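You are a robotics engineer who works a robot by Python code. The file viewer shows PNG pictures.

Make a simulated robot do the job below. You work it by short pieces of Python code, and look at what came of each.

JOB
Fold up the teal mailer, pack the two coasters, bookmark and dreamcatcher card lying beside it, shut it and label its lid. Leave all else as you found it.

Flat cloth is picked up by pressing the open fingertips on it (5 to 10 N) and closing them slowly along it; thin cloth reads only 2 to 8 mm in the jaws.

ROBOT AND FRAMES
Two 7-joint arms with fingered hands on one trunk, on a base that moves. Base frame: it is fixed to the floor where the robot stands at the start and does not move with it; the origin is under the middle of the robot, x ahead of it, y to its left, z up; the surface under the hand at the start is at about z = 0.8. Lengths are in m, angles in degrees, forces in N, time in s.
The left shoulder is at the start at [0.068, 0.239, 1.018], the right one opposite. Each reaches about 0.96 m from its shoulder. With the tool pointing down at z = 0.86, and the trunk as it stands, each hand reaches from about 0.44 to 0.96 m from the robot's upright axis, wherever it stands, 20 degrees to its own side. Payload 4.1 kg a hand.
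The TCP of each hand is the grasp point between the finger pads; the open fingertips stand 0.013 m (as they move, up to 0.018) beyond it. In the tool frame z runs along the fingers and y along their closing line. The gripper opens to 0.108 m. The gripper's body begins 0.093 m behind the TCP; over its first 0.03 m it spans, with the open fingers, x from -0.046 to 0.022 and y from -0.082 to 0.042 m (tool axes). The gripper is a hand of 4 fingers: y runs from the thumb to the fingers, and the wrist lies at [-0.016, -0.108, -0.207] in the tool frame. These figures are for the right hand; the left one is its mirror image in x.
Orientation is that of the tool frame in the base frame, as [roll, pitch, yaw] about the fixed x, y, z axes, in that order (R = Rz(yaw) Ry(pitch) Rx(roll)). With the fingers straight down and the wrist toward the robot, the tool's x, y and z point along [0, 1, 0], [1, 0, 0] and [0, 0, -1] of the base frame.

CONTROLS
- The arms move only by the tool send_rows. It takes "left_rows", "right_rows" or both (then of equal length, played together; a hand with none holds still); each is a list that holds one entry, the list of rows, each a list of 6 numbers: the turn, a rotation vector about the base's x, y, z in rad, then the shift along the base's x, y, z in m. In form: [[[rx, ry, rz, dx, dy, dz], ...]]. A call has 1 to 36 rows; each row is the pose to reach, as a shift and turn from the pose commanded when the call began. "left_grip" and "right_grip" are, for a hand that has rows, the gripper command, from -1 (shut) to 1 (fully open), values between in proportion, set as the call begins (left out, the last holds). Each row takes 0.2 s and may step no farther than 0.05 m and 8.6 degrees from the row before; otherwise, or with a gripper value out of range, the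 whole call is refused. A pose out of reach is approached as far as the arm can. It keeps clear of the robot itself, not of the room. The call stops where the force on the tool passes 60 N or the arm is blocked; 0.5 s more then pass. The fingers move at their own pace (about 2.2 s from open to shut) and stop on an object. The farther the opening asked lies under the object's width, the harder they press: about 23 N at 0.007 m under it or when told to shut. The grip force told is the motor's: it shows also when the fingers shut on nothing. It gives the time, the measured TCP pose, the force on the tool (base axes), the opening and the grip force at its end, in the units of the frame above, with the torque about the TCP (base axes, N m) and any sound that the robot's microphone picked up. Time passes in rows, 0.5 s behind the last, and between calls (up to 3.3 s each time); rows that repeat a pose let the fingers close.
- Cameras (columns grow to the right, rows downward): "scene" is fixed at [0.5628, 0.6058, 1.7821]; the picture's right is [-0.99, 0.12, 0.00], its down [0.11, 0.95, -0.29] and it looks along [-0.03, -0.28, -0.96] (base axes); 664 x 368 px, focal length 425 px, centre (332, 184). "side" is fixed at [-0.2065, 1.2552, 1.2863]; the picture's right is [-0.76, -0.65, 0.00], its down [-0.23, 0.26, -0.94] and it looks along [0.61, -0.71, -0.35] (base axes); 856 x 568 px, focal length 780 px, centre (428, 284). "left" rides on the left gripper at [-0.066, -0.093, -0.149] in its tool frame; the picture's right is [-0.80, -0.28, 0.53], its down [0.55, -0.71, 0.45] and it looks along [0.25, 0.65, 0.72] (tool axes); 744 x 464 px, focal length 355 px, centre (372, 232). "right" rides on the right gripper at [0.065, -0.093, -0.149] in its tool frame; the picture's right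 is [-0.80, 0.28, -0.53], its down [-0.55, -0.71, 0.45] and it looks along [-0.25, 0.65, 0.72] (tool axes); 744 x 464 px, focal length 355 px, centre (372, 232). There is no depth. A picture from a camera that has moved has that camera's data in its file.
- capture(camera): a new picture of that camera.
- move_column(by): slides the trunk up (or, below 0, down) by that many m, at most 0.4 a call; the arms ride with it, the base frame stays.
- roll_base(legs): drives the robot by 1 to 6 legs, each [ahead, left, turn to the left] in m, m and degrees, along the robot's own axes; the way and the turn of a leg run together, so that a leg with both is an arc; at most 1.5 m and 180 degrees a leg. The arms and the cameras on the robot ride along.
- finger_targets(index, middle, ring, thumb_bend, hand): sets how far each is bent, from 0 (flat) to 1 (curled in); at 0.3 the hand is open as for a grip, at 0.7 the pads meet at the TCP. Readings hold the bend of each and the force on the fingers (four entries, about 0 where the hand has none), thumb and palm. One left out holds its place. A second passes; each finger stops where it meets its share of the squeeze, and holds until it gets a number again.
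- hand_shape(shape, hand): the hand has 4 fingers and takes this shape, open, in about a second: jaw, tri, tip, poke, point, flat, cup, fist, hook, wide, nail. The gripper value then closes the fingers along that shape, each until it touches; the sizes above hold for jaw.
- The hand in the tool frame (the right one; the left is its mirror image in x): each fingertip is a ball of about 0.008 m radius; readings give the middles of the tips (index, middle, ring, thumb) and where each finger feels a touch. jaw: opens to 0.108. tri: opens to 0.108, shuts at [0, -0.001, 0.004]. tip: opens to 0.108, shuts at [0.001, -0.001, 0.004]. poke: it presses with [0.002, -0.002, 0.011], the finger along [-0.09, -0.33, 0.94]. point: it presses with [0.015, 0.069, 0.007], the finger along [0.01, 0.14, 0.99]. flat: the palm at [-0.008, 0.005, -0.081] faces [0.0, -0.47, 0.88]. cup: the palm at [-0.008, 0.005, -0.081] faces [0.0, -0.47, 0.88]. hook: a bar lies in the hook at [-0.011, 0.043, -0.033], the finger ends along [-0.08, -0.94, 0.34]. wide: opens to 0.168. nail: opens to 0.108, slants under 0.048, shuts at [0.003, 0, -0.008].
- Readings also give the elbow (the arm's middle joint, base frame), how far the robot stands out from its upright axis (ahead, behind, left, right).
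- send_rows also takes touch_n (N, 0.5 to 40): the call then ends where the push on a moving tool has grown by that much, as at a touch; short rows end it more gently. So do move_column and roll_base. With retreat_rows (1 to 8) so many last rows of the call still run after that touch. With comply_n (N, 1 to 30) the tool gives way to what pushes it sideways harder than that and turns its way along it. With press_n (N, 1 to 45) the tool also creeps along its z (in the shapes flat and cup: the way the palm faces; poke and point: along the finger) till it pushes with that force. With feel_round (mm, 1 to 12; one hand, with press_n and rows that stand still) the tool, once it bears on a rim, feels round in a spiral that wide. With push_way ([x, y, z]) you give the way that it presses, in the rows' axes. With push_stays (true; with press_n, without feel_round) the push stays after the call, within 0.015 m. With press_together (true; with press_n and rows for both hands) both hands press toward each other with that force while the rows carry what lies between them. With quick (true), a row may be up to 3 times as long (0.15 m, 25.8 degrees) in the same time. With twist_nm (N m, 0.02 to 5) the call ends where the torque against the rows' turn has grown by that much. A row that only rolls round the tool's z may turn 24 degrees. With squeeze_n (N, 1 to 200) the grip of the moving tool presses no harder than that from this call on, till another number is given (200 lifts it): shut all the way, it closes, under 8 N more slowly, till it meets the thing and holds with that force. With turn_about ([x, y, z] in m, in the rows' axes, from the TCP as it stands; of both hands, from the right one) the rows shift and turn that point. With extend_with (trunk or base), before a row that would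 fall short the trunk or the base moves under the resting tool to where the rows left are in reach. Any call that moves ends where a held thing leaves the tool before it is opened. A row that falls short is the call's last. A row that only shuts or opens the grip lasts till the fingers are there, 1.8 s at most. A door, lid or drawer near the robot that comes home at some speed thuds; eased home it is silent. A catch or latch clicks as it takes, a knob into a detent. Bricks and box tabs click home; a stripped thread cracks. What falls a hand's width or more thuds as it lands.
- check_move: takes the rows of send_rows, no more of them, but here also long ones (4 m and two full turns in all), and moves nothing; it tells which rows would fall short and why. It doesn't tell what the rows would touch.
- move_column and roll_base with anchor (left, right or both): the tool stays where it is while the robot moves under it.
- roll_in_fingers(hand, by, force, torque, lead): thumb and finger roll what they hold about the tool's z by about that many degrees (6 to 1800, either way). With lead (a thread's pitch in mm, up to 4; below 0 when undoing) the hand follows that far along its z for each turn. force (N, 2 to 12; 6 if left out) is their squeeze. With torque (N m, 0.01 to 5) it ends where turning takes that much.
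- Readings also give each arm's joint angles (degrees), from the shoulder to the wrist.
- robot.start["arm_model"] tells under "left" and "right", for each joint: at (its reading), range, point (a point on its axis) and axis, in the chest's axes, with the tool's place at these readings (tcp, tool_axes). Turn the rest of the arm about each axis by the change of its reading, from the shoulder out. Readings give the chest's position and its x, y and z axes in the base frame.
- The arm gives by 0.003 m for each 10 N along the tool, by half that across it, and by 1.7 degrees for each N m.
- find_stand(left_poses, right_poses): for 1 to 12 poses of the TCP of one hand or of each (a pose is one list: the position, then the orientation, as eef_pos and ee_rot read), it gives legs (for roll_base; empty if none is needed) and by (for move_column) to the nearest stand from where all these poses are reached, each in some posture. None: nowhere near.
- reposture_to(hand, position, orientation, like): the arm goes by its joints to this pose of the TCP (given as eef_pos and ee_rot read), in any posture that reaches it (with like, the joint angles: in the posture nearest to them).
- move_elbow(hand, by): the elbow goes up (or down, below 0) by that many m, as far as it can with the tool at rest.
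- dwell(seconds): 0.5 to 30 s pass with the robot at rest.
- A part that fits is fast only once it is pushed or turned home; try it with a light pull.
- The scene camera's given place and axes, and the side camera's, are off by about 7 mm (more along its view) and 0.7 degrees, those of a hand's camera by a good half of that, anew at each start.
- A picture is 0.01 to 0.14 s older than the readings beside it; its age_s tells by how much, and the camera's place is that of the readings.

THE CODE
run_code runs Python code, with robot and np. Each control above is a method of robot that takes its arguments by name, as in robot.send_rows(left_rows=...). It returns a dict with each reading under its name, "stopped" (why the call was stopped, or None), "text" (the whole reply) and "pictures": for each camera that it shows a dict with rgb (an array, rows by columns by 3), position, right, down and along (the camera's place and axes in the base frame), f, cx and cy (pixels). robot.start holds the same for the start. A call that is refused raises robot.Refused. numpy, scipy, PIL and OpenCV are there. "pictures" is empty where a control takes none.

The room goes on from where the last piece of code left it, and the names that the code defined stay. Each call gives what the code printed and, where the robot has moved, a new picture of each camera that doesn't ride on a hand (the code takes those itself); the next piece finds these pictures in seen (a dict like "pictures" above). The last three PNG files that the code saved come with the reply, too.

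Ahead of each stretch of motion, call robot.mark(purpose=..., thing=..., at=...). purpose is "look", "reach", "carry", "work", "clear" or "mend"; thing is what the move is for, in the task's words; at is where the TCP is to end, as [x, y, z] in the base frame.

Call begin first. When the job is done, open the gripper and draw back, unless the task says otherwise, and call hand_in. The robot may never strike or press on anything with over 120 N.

Request:
begin()

```text
The code runs in /workdir/runs/start0.
time: 0.0
left_eef_pos: [0.4453, 0.5142, 0.962]
left_ee_rot: [-180.0, 0.1, 89.9]
left_contact_force: [0.3, 0.9, 0.8]
left_wrist_torque: [0.02, 0.02, 0.0]
left_gripper_width: 0.1077
left_gripper_force: 0.1
left_shape: jaw
left_bend: [0.3, 0.3, 0.3, 0.3]
left_finger forces: [0.1, 0.0, 0.0, 0.1, 0.0, 0.0]
left_fingertips: [[-0.0091, 0.0603, 0.0043], [0.0101, 0.0615, 0.0043], [0.0273, 0.0624, 0.0002], [0.0078, -0.0609, 0.0023]]
left_joint angles: [-5.8, 78.8, 40.3, 130.7, 82.7, -92.6, 31.7]
left_elbow: [0.0739, 0.6196, 0.9618]
right_eef_pos: [0.635, 0.0943, 1.0388]
right_ee_rot: [-179.9, 0.1, 90.0]
right_contact_force: [0.2, 0.5, 0.5]
right_wrist_torque: [-0.01, -0.01, -0.01]
right_gripper_width: 0.1078
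right_gripper_force: 0.1
right_shape: jaw
right_bend: [0.3, 0.3, 0.3, 0.3]
right_finger forces: [0.1, 0.0, 0.0, 0.1, 0.0, 0.1]
right_fingertips: [[0.0082, 0.0614, 0.0025], [-0.0099, 0.0624, 0.0035], [-0.0281, 0.0625, -0.0003], [-0.0073, -0.0603, 0.0022]]
right_joint angles: [111.1, 30.5, -70.2, 74.9, -103.2, 88.6, -112.0]
right_elbow: [0.4395, -0.2438, 1.2047]
trunk travel left (down, up): [-0.525, 0.415]
robot x, y, heading: [0.0001, 0.0039, 0.0]
stands out: [0.717, 0.289, 0.697, 0.317]
chest position: [0.004, 0.0022, 1.0181]
chest axes: [[1.0, 0.0, -0.0033], [0.0, 1.0, -0.0023], [0.0033, 0.0023, 1.0]]
at 0 s; pictures: scene, side
```

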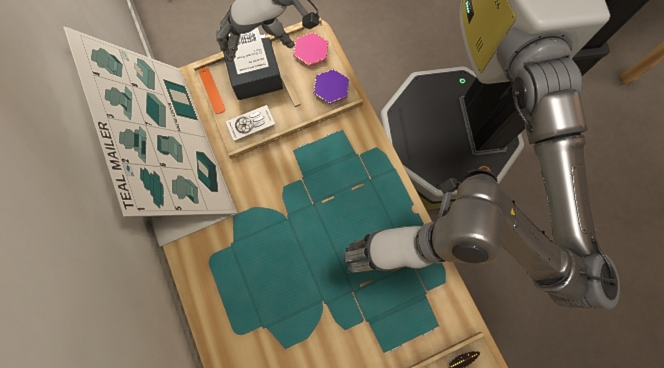

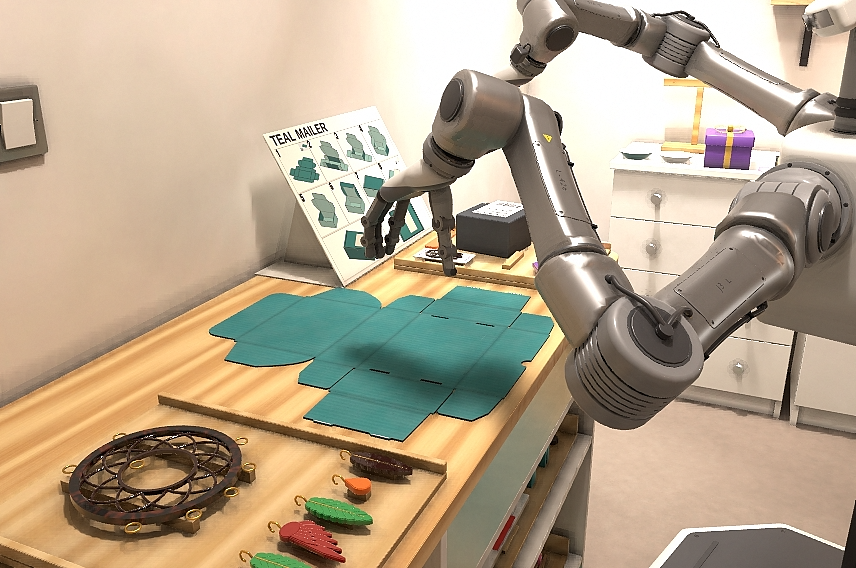

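```python
import numpy as np, json
from PIL import Image
print(robot.start.keys())
print(robot.start['arm_model'])
P={}
for c in ['scene','side','left','right']:
    r=robot.capture(camera=c)
    P[c]=r['pictures'][c]
    print(c,{k:v for k,v in P[c].items() if k!='rgb'})
def save(im,name,scale=1,box=None):
    I=Image.fromarray(np.asarray(im).astype(np.uint8))
    if box: I=I.crop(box)
    if scale!=1: I=I.resize((int(I.width*scale),int(I.height*scale)),Image.LANCZOS)
    I.save(name)
save(P['scene']['rgb'],'scene0.png',2.5)
save(P['left']['rgb'],'left0.png',2)
save(P['right']['rgb'],'right0.png',2)
```

```text
dict_keys(['stopped', 'text', 'time', 'left_eef_pos', 'left_ee_rot', 'left_contact_force', 'left_wrist_torque', 'left_gripper_width', 'left_gripper_force', 'left_shape', 'left_bend', 'left_finger forces', 'left_fingertips', 'left_joint angles', 'left_elbow', 'right_eef_pos', 'right_ee_rot', 'right_contact_force', 'right_wrist_torque', 'right_gripper_width', 'right_gripper_force', 'right_shape', 'right_bend', 'right_finger forces', 'right_fingertips', 'right_joint angles', 'right_elbow', 'trunk travel left (down, up)', 'robot x, y, heading', 'stands out', 'chest position', 'chest axes', 'pictures', 'arm_model'])
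{'left': {'at': [-5.8, 78.76, 40.28, 130.69, 82.71, -92.59, 31.69], 'range': [[-66.0, 170.0], [-23.0, 147.0], [-147.0, 147.0], [2.0, 144.0], [-164.0, 164.0], [-115.0, 115.0], [-172.0, 172.0]], 'point': [[0.0666, 0.1633, 0.0009], [0.0644, 0.2369, 0.0012], [0.0589, 0.3495, -0.0207], [0.0719, 0.617, -0.0541], [0.156, 0.5878, 0.0109], [0.3289, 0.525, 0.1552], [0.3622, 0.5251, 0.1115]], 'axis': [[0.001, -0.9547, -0.2977], [0.9952, 0.0301, -0.0931], [0.0475, -0.9805, 0.1905], [0.5781, -0.1285, -0.8058], [-0.6486, 0.5268, -0.5494], [-0.4177, -0.8497, -0.3217], [-0.6063, -0.0029, 0.7952]], 'slides': [False, False, False, False, False, False, False], 'tcp': [0.4383, 0.5095, -0.0512], 'tool_axes': [[0.0, 1.0, 0.0037], [1.0, 0.0, 0.0057], [0.0057, 0.0037, -1.0]]}, 'right': {'at': [111.09, 30.47, -70.19, 74.93, -103.21, 88.56, -111.96], 'range': [[-66.0, 170.0], [-23.0, 147.0], [-147.0, 147.0], [2.0, 144.0], [-164.0, 164.0], [-115.0, 115.0], [-172.0, 172.0]], 'point': [[0.0666, -0.168, 0.0001], [0.0868, -0.2329, 0.0283], [0.1909, -0.2463, 0.0749], [0.4365, -0.2464, 0.1869], [0.4964, -0.1602, 0.2205], [0.5185, 0.0722, 0.2311], [0.5518, 0.0724, 0.1873]], 'axis': [[-0.001, -0.956, 0.2933], [0.3628, -0.2737, -0.8908], [0.9067, -0.1169, 0.4052], [-0.4142, -0.066, 0.9078], [0.3125, 0.9264, 0.2099], [-0.7376, 0.3759, -0.5609], [0.6062, 0.0029, -0.7953]], 'slides': [False, False, False, False, False, False, False], 'tcp': [0.6279, 0.0892, 0.0248], 'tool_axes': [[-0.0001, 1.0, 0.0035], [1.0, 0.0001, 0.0056], [0.0056, 0.0035, -1.0]]}}
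scene {'position': array([0.5628, 0.6058, 1.7821]), 'right': array([-0.993 ,  0.1179,  0.    ]), 'down': array([ 0.113 ,  0.9514, -0.2864]), 'along': array([-0.0338, -0.2844, -0.9581]), 'f': 424.9, 'cx': 332.0, 'cy': 184.0, 'age_s': 0.079}
side {'position': array([-0.2065,  1.2552,  1.2863]), 'right': array([-0.759 , -0.6511,  0.    ]), 'down': array([-0.2272,  0.2648, -0.9371]), 'along': array([ 0.6102, -0.7113, -0.3489]), 'f': 780.3, 'cx': 428.0, 'cy': 284.0, 'age_s': 0.077}
left {'position': array([0.3515, 0.4489, 1.1105]), 'right': array([-0.2842, -0.7982, -0.5313]), 'down': array([-0.7073,  0.5486, -0.4459]), 'along': array([ 0.6474,  0.249 , -0.7204]), 'f': 355.0, 'cx': 372.0, 'cy': 232.0, 'age_s': 0.029}
right {'position': array([0.5422, 0.1594, 1.1873]), 'right': array([ 0.2833, -0.7966,  0.5341]), 'down': array([-0.7056, -0.5502, -0.4464]), 'along': array([ 0.6494, -0.2504, -0.718 ]), 'f': 355.0, 'cx': 372.0, 'cy': 232.0, 'age_s': 0.024}
at 0 s; pictures: scene0.png, left0.png, right0.png
```

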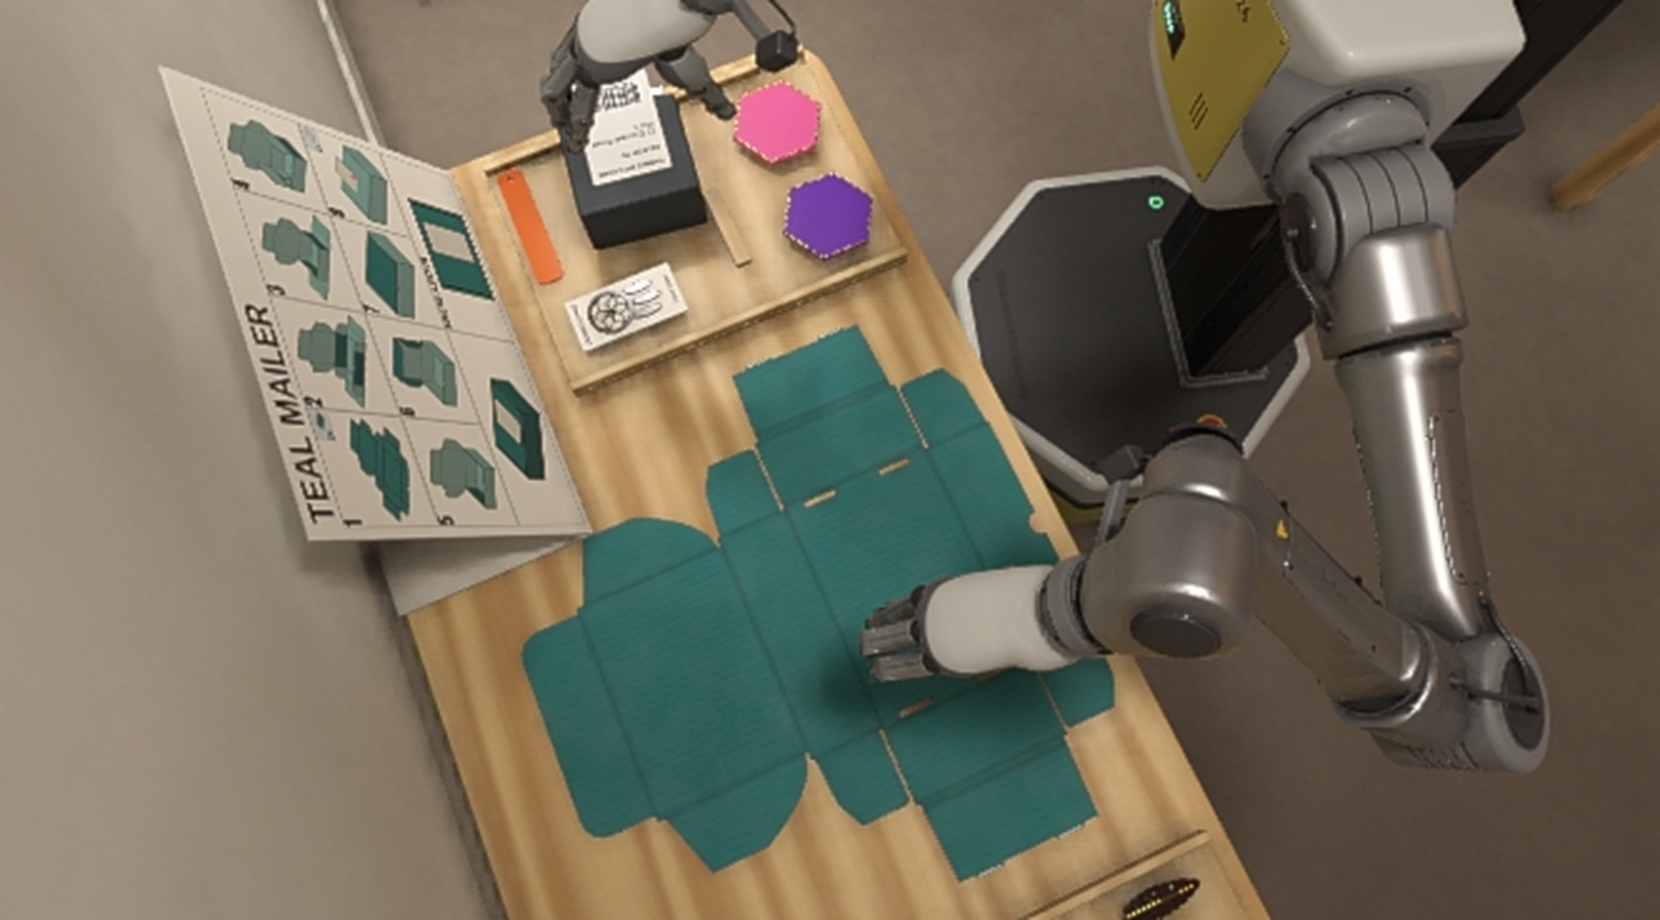

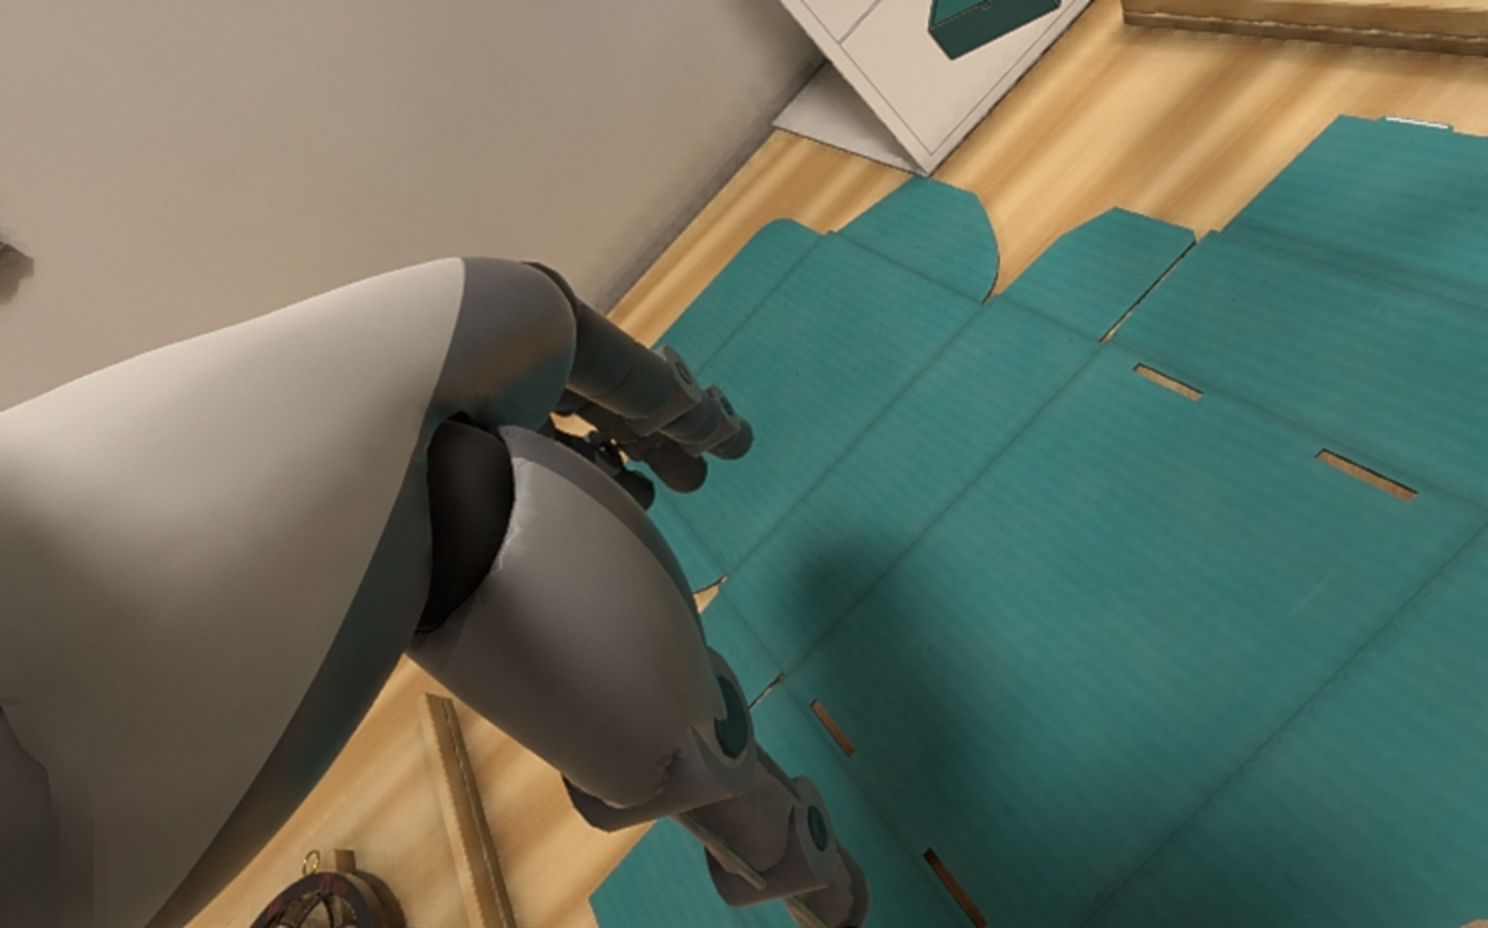

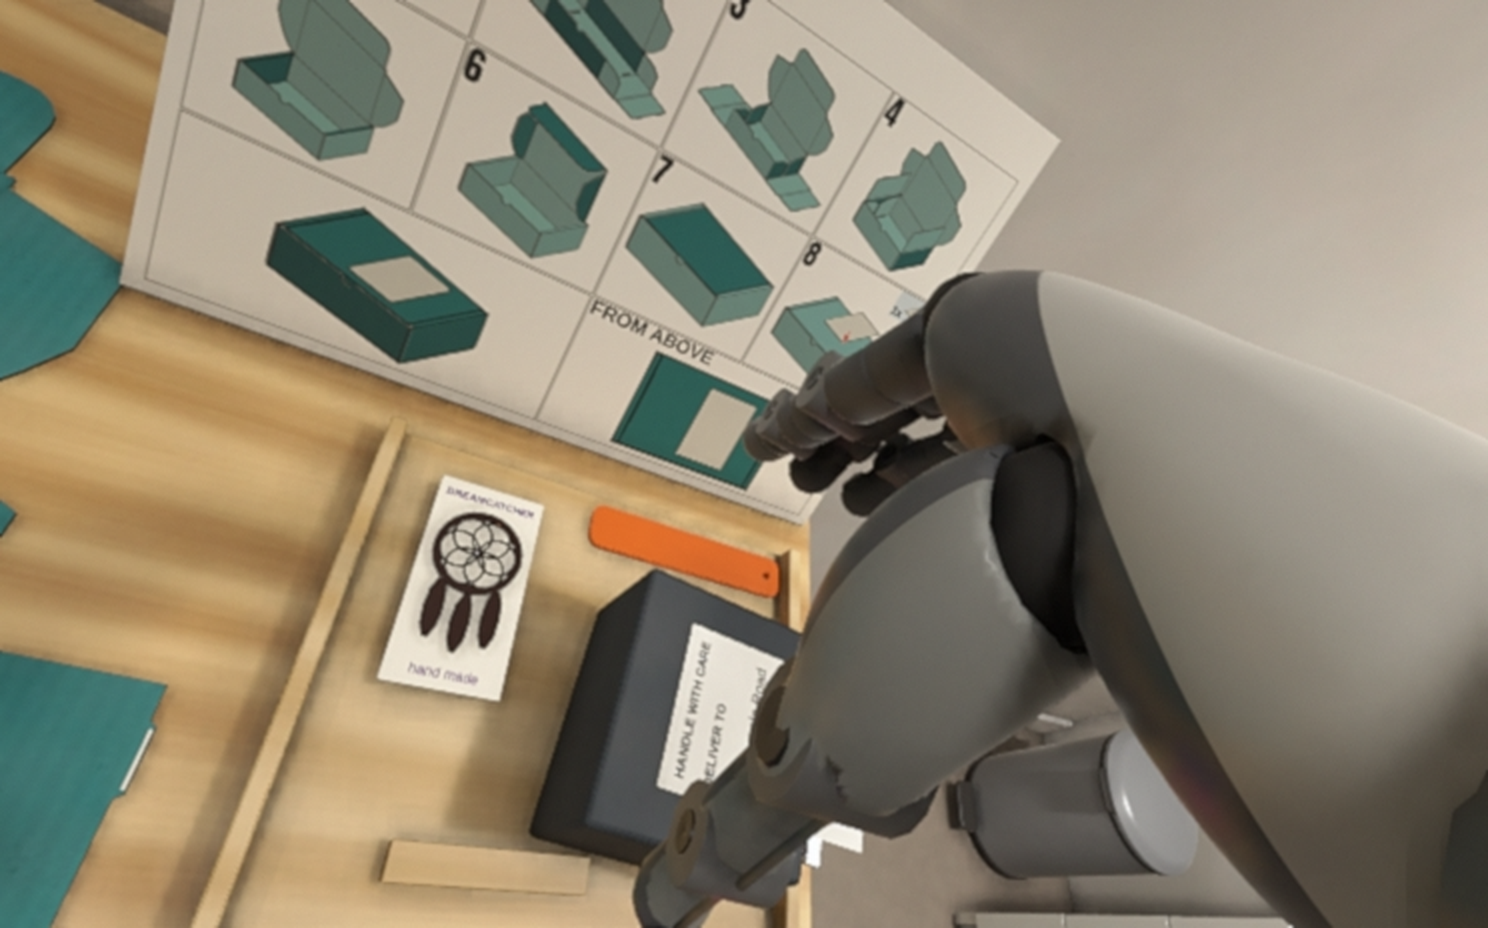

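```python
import cv2
from scipy.spatial.transform import Rotation as Rot
def ray(p,u,v):
    d=p['along']+p['right']*(u-p['cx'])/p['f']+p['down']*(v-p['cy'])/p['f']
    return d/np.linalg.norm(d)
def bp(p,u,v,z=0.8):
    d=ray(p,u,v); t=(z-p['position'][2])/d[2]
    return p['position']+t*d
def proj(p,X):
    X=np.asarray(X,float)-p['position']
    a=X@p['along']
    return np.stack([p['cx']+p['f']*(X@p['right'])/a,p['cy']+p['f']*(X@p['down'])/a],-1)
def tri(obs):
    A=np.zeros((3,3));b=np.zeros(3)
    for p,u,v in obs:
        d=ray(p,u,v);M=np.eye(3)-np.outer(d,d);A+=M;b+=M@p['position']
    X=np.linalg.solve(A,b)
    return X,[np.round(proj(p,X)-[u,v],1) for p,u,v in obs]
def rect(p,O,ex,ey,w,h,res):
    us,vs=np.meshgrid(np.arange(int(w/res)),np.arange(int(h/res)))
    X=np.asarray(O)+us[...,None]*res*np.asarray(ex)+vs[...,None]*res*np.asarray(ey)
    uv=proj(p,X).astype(np.float32)
    return cv2.remap(np.asarray(p['rgb']),uv[...,0]-0.5,uv[...,1]-0.5,cv2.INTER_CUBIC)
def warp(p,quad,w,h):
    H=cv2.getPerspectiveTransform(np.float32(quad),np.float32([[0,0],[w,0],[w,h],[0,h]]))
    return cv2.warpPerspective(np.asarray(p['rgb']),H,(w,h),flags=cv2.INTER_CUBIC)
q=np.array([[307,541],[160,66],[452,168],[592,535]])/2.5
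save(warp(P['scene'],q,1400,1100),'card_scene.png')
save(P['side']['rgb'],'side_card.png',5,(250,95,450,300))
save(P['side']['rgb'],'side_tab.png',3,(190,180,630,460))
```

```text
at 0 s; pictures: card_scene.png, side_card.png, side_tab.png
```

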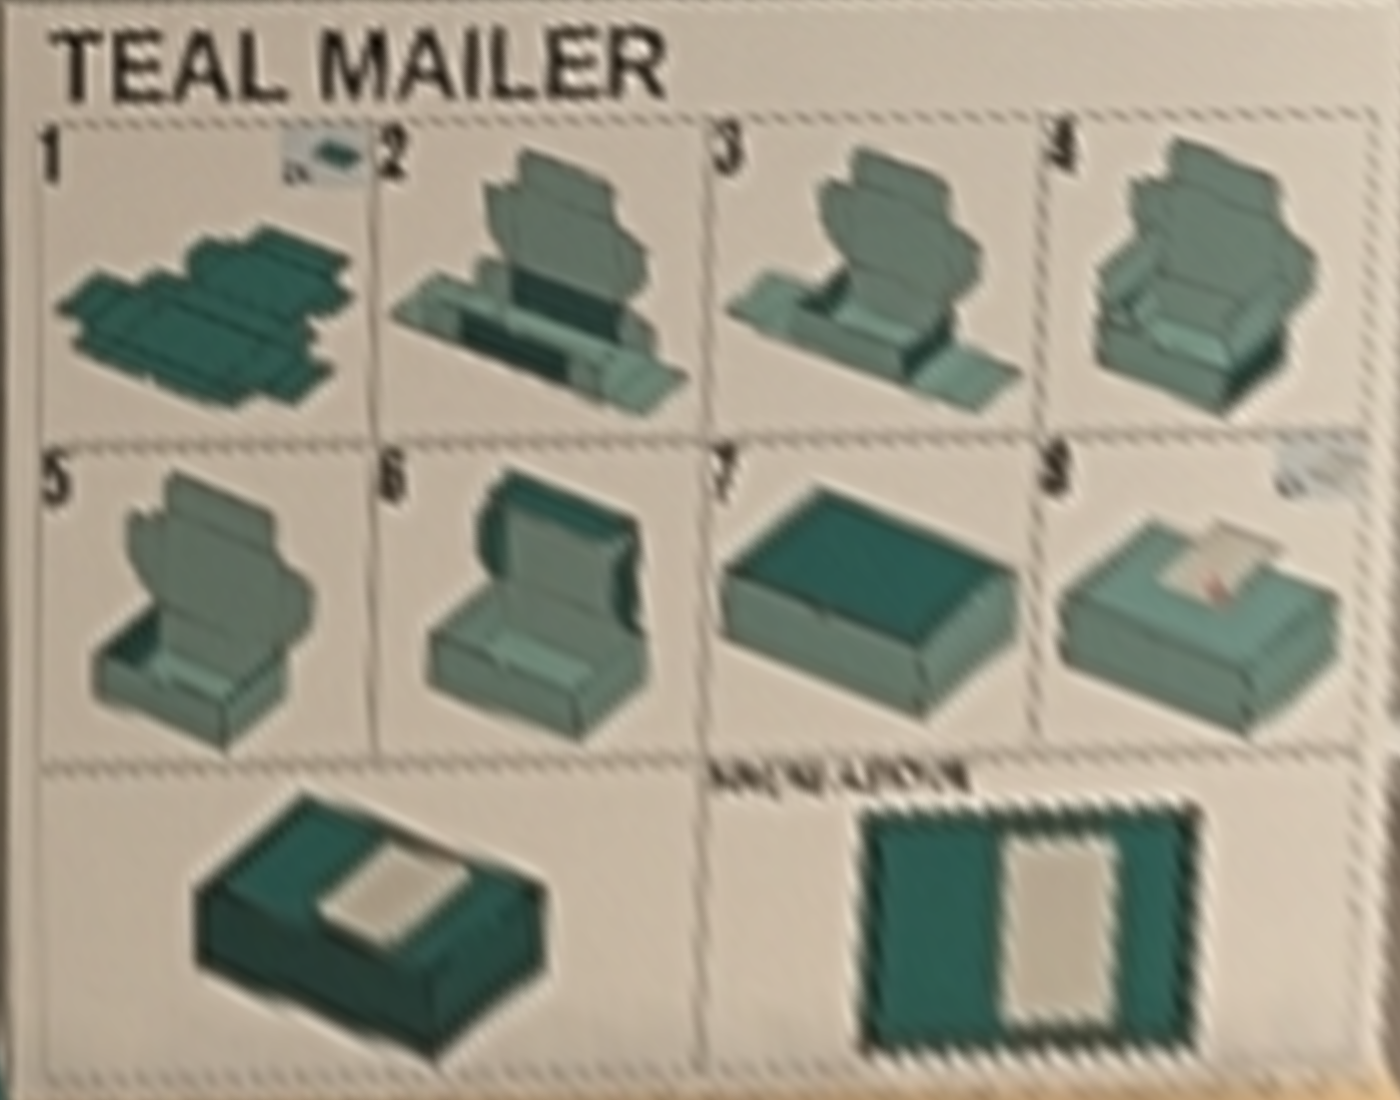

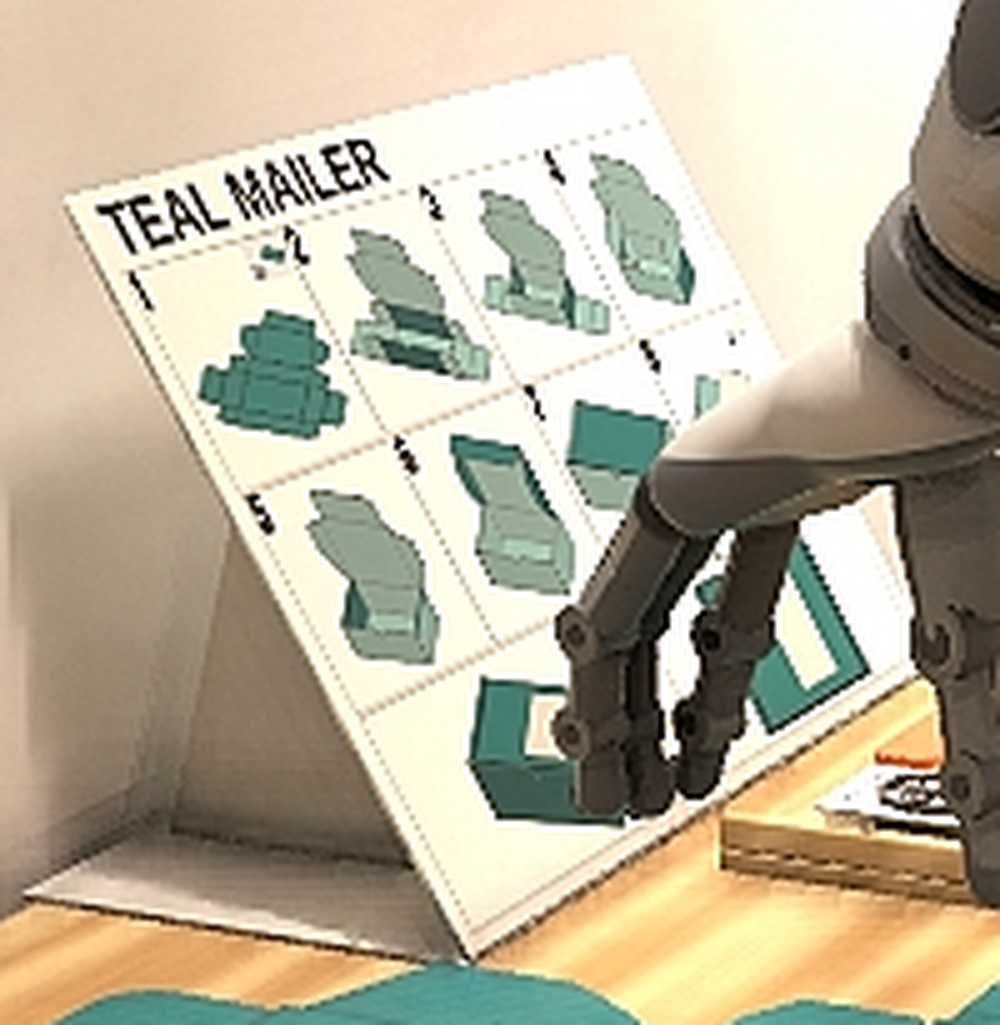

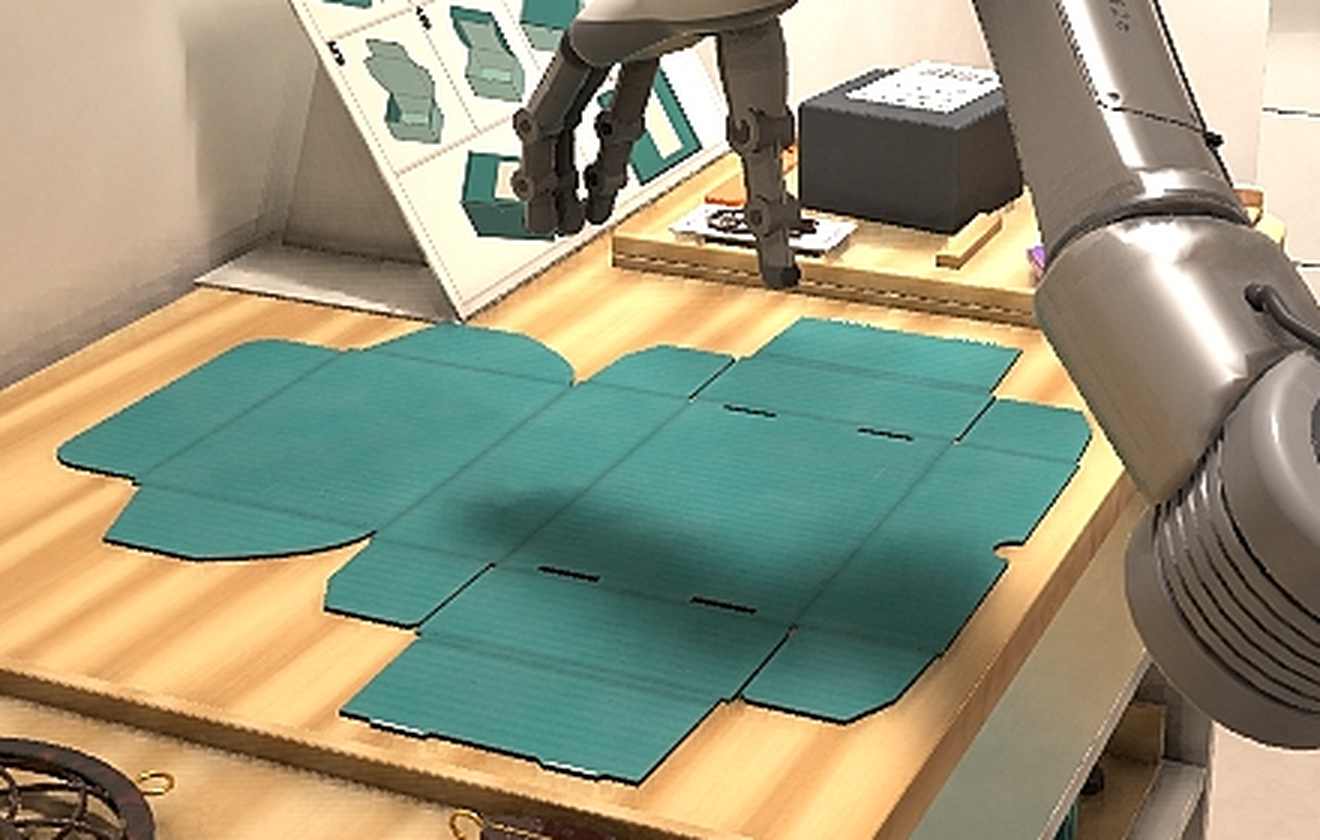

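```python
S=lambda u,v:(P['scene'],u/2.5,v/2.5)
D=lambda u,v:(P['side'],190+u/3,180+v/3)
L=lambda u,v:(P['left'],u/2,v/2)
R_=lambda u,v:(P['right'],u/2,v/2)
pts={'Rin_back':[S(733,376),D(800,319),L(1339,115),R_(167,686)],
'Rin_front':[S(857,325),D(1021,349)],
'Lin_back':[S(961,882),D(340,713)],
'Lin_front':[S(1097,820),D(638,783)],
'base_BR':[S(784,511),D(692,400),L(1102,341)],
'base_FR':[S(924,447),D(957,442)],
'base_BL':[S(883,730),D(492,565),L(782,676)],
'lid_BR':[S(719,546),D(575,385),L(985,302)],
'lid_BL':[S(808,752),D(376,532),L(726,577)],
'card':[S(592,535),D(462,321),L(928,177),R_(121,285)],
}
for k,o in pts.items():
    X,e=tri(o);print(k,np.round(X,4),e)
    print('    ',[np.round(bp(*a,z=0.802)[:2],4) for a in o])
for c in ['scene','side','left']:
    im=rect(P[c],[1.0,0.95,0.802],[0,-1,0],[-1,0,0],1.1,0.85,0.0007)
    save(im,'top_%s.png'%c)
```

```text
Rin_back [0.6073 0.2218 0.7952] [array([2.7, 2.3]), array([ 2. , -1.4]), array([-6. ,  0.4]), array([11.2, -1.9])]
     [array([0.613 , 0.2177]), array([0.5944, 0.2439]), array([0.5982, 0.2241]), array([0.6014, 0.2265])]
Rin_front [0.4845 0.1736 0.7905] [array([-0.2,  0.3]), array([ 0.5, -0.2])]
     [array([0.4847, 0.178 ]), array([0.4687, 0.1999])]
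Lin_back [0.4622 0.7082 0.7928] [array([-0.8,  1.4]), array([ 2.8, -0.3])]
     [array([0.461 , 0.7046]), array([0.4519, 0.721 ])]
Lin_front [0.3337 0.6699 0.793 ] [array([-0.2,  0.3]), array([ 0.8, -0.2])]
     [array([0.3351, 0.6687]), array([0.3244, 0.6813])]
base_BR [0.5765 0.359  0.7895] [array([0.6, 0.8]), array([0.8, 1.1]), array([-0.4, -4. ])]
     [array([0.5776, 0.3599]), array([0.5611, 0.3787]), array([0.5637, 0.3647])]
base_FR [0.4352 0.3093 0.7903] [array([-0.1,  0.1]), array([ 0.2, -0.1])]
     [array([0.4365, 0.3126]), array([0.4202, 0.3321])]
base_BL [0.5075 0.577  0.7954] [array([1.7, 2.7]), array([2.1, 0.3]), array([ 1.5, -6.9])]
     [array([0.5109, 0.5709]), array([0.501 , 0.5872]), array([0.4988, 0.5783])]
lid_BR [0.6412 0.3864 0.79  ] [array([0.8, 1. ]), array([-0.,  1.]), array([ 1. , -3.8])]
     [array([0.6418, 0.3864]), array([0.6237, 0.4043]), array([0.6265, 0.3921])]
lid_BL [0.5766 0.5885 0.7949] [array([1.8, 2.9]), array([1.4, 0.3]), array([ 2.3, -5.9])]
     [array([0.5797, 0.5819]), array([0.5676, 0.5986]), array([0.5665, 0.5903])]
card [0.7542 0.366  0.7977] [array([2.9, 1.9]), array([-0.4, -0.7]), array([-2. , -2.1]), array([8.1, 2.8])]
     [array([0.7598, 0.3617]), array([0.7429, 0.3756]), array([0.7427, 0.3672]), array([0.7498, 0.3701])]
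at 0 s; pictures: top_scene.png, top_side.png, top_left.png
```

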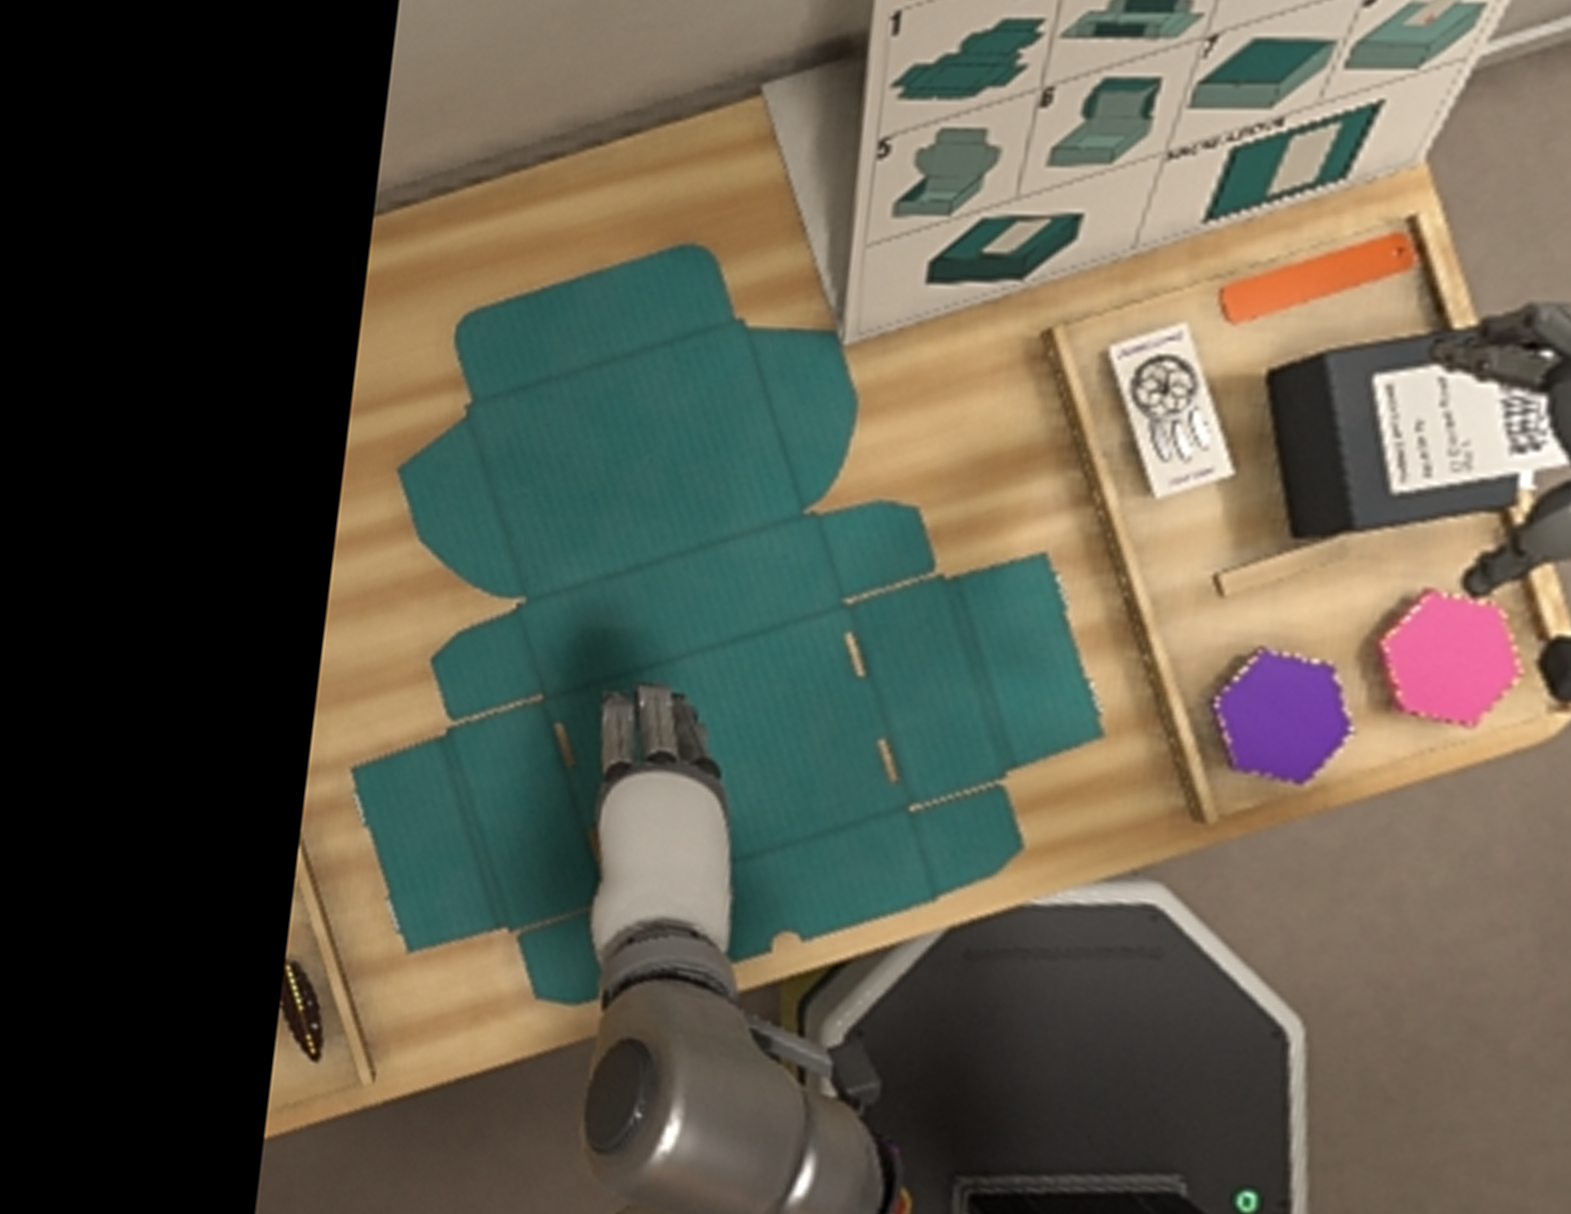

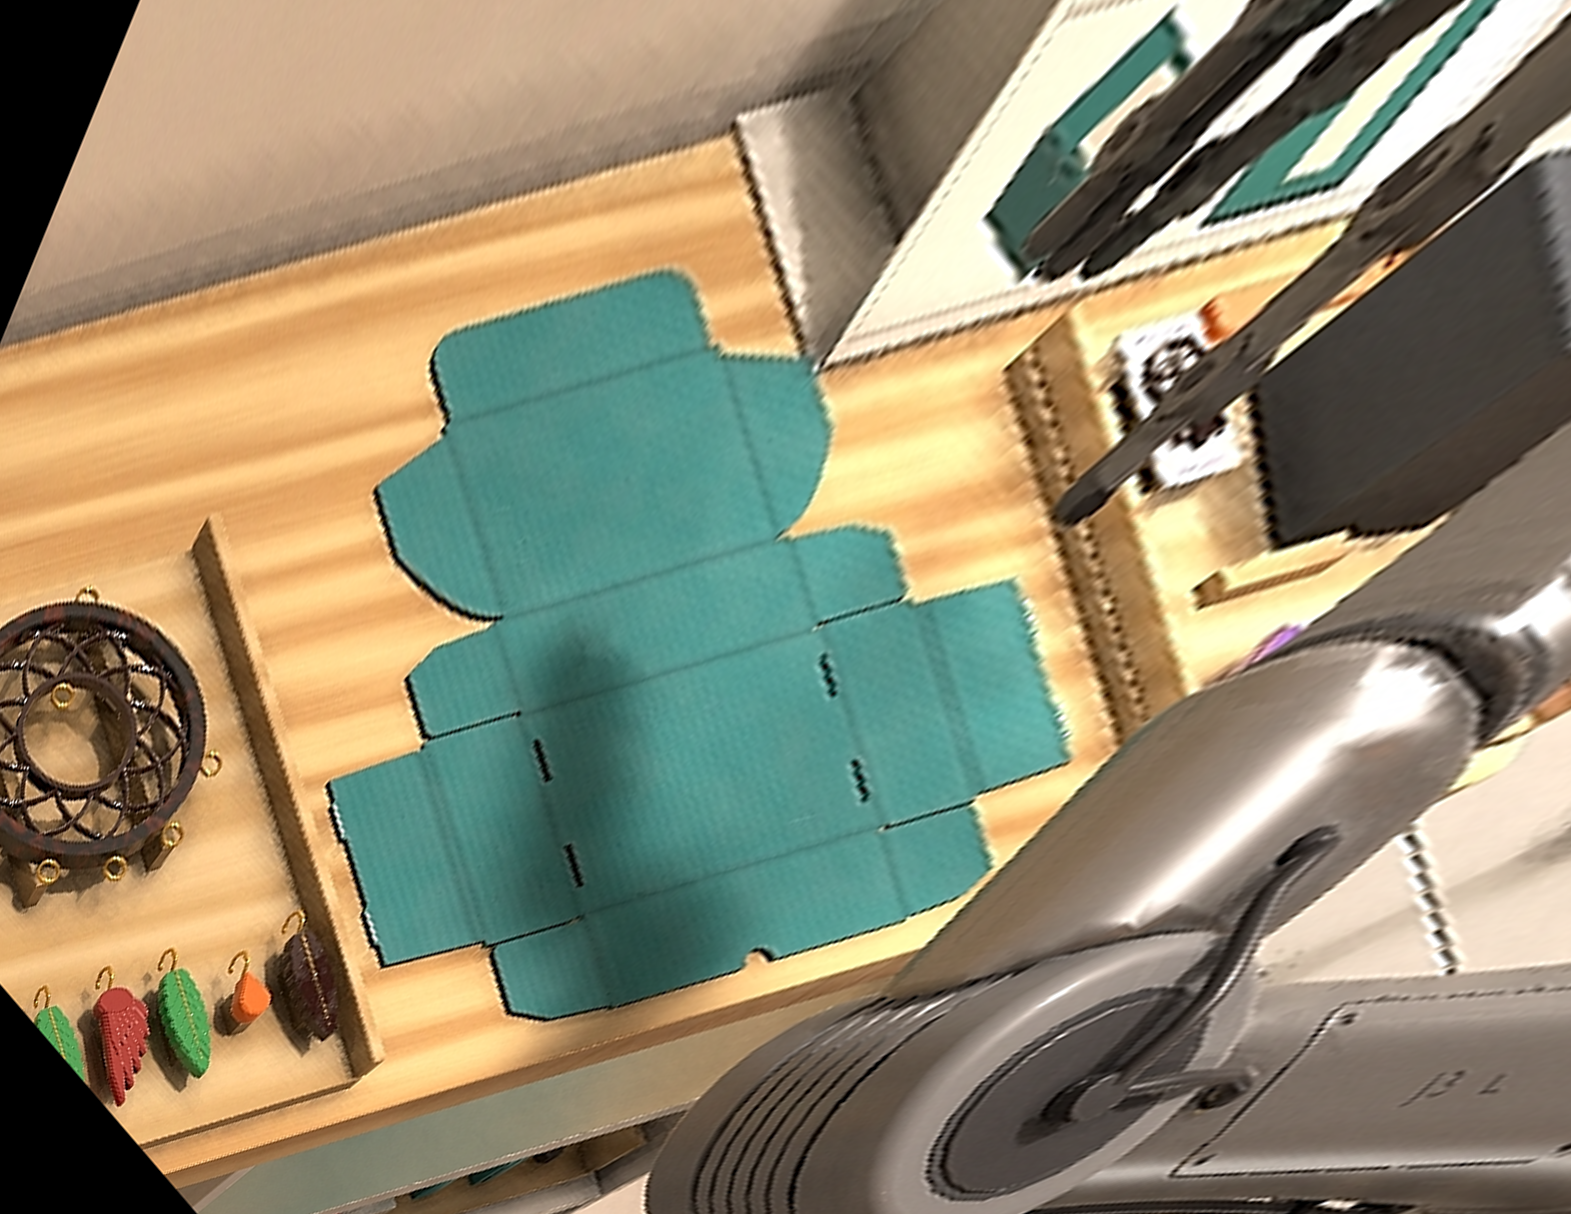

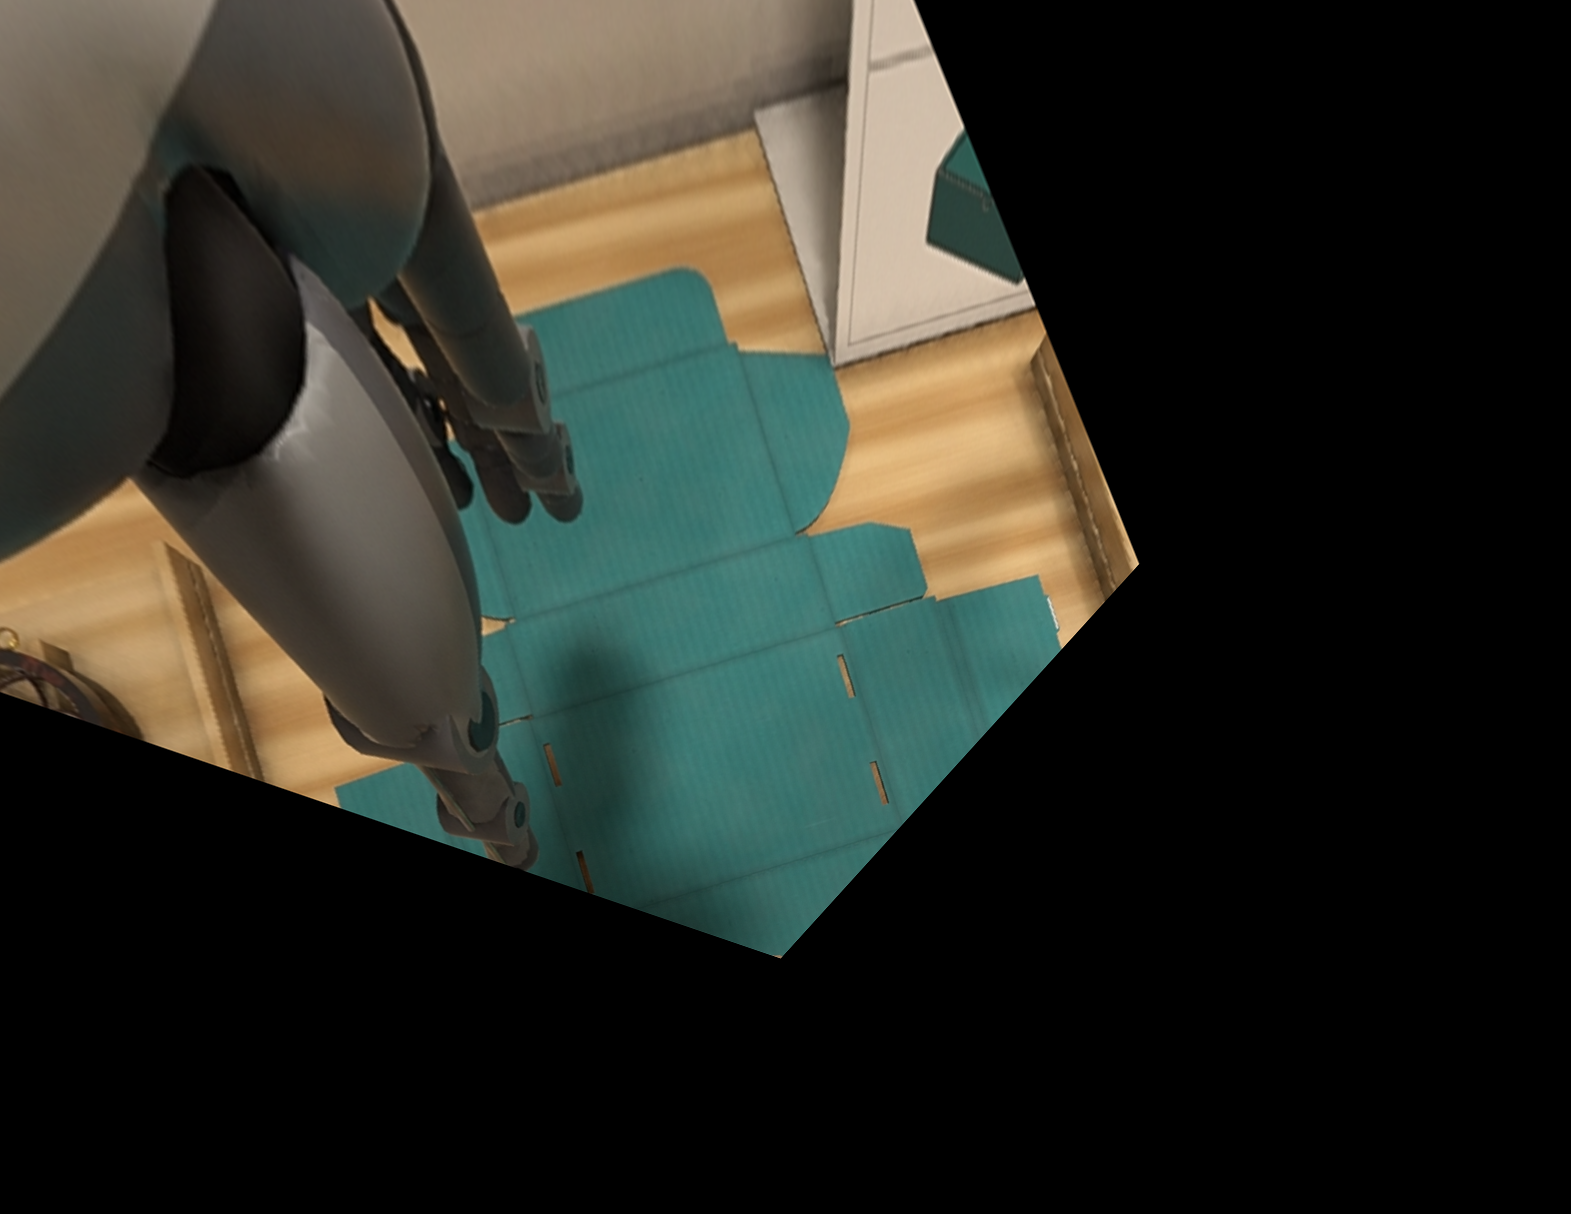

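```python
from PIL import ImageDraw
def Rm(e): return Rot.from_euler('xyz',e,degrees=True).as_matrix()
st=robot.start
def tips_world(r,h):
    return np.array(r[h+'_eef_pos'])+np.array(r[h+'_fingertips'])@Rm(r[h+'_ee_rot']).T
def crop(p,box,scale,pts=None,rad=None,name='c.png',lines=None,grid=True):
    I=Image.fromarray(np.asarray(p['rgb']).astype(np.uint8)).crop(box)
    I=I.resize((int(I.width*scale),int(I.height*scale)),Image.BICUBIC)
    d=ImageDraw.Draw(I)
    if pts is not None:
        for X in pts:
            uv=(proj(p,X)-box[:2])*scale
            r=3 if rad is None else rad*p['f']/((np.asarray(X)-p['position'])@p['along'])*scale
            d.ellipse([uv[0]-r,uv[1]-r,uv[0]+r,uv[1]+r],outline=(255,0,0))
    if lines is not None:
        for Ls in lines:
            Ls=np.asarray(Ls)
            if ((Ls-p['position'])@p['along']).min()<0.02: continue
            uv=(proj(p,Ls)-box[:2])*scale
            d.line([tuple(x) for x in uv],fill=(255,0,0))
    if name: I.save(name)
    return I
tl=tips_world(st,'left');tr=tips_world(st,'right')
crop(P['side'],(340,170,490,290),8,tl,0.008,'a.png')
I1=crop(P['left'],(280,150,460,464),4,tl,0.008,None)
I2=crop(P['right'],(284,150,464,464),4,tr,0.008,None)
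I=Image.new('RGB',(I1.width*2,I1.height));I.paste(I1,(0,0));I.paste(I2,(I1.width,0));I.save('b.png')
crop(P['scene'],(180,0,380,170),7,tr,0.008,'c.png')
```

```text
at 0 s; pictures: a.png, b.png, c.png
```

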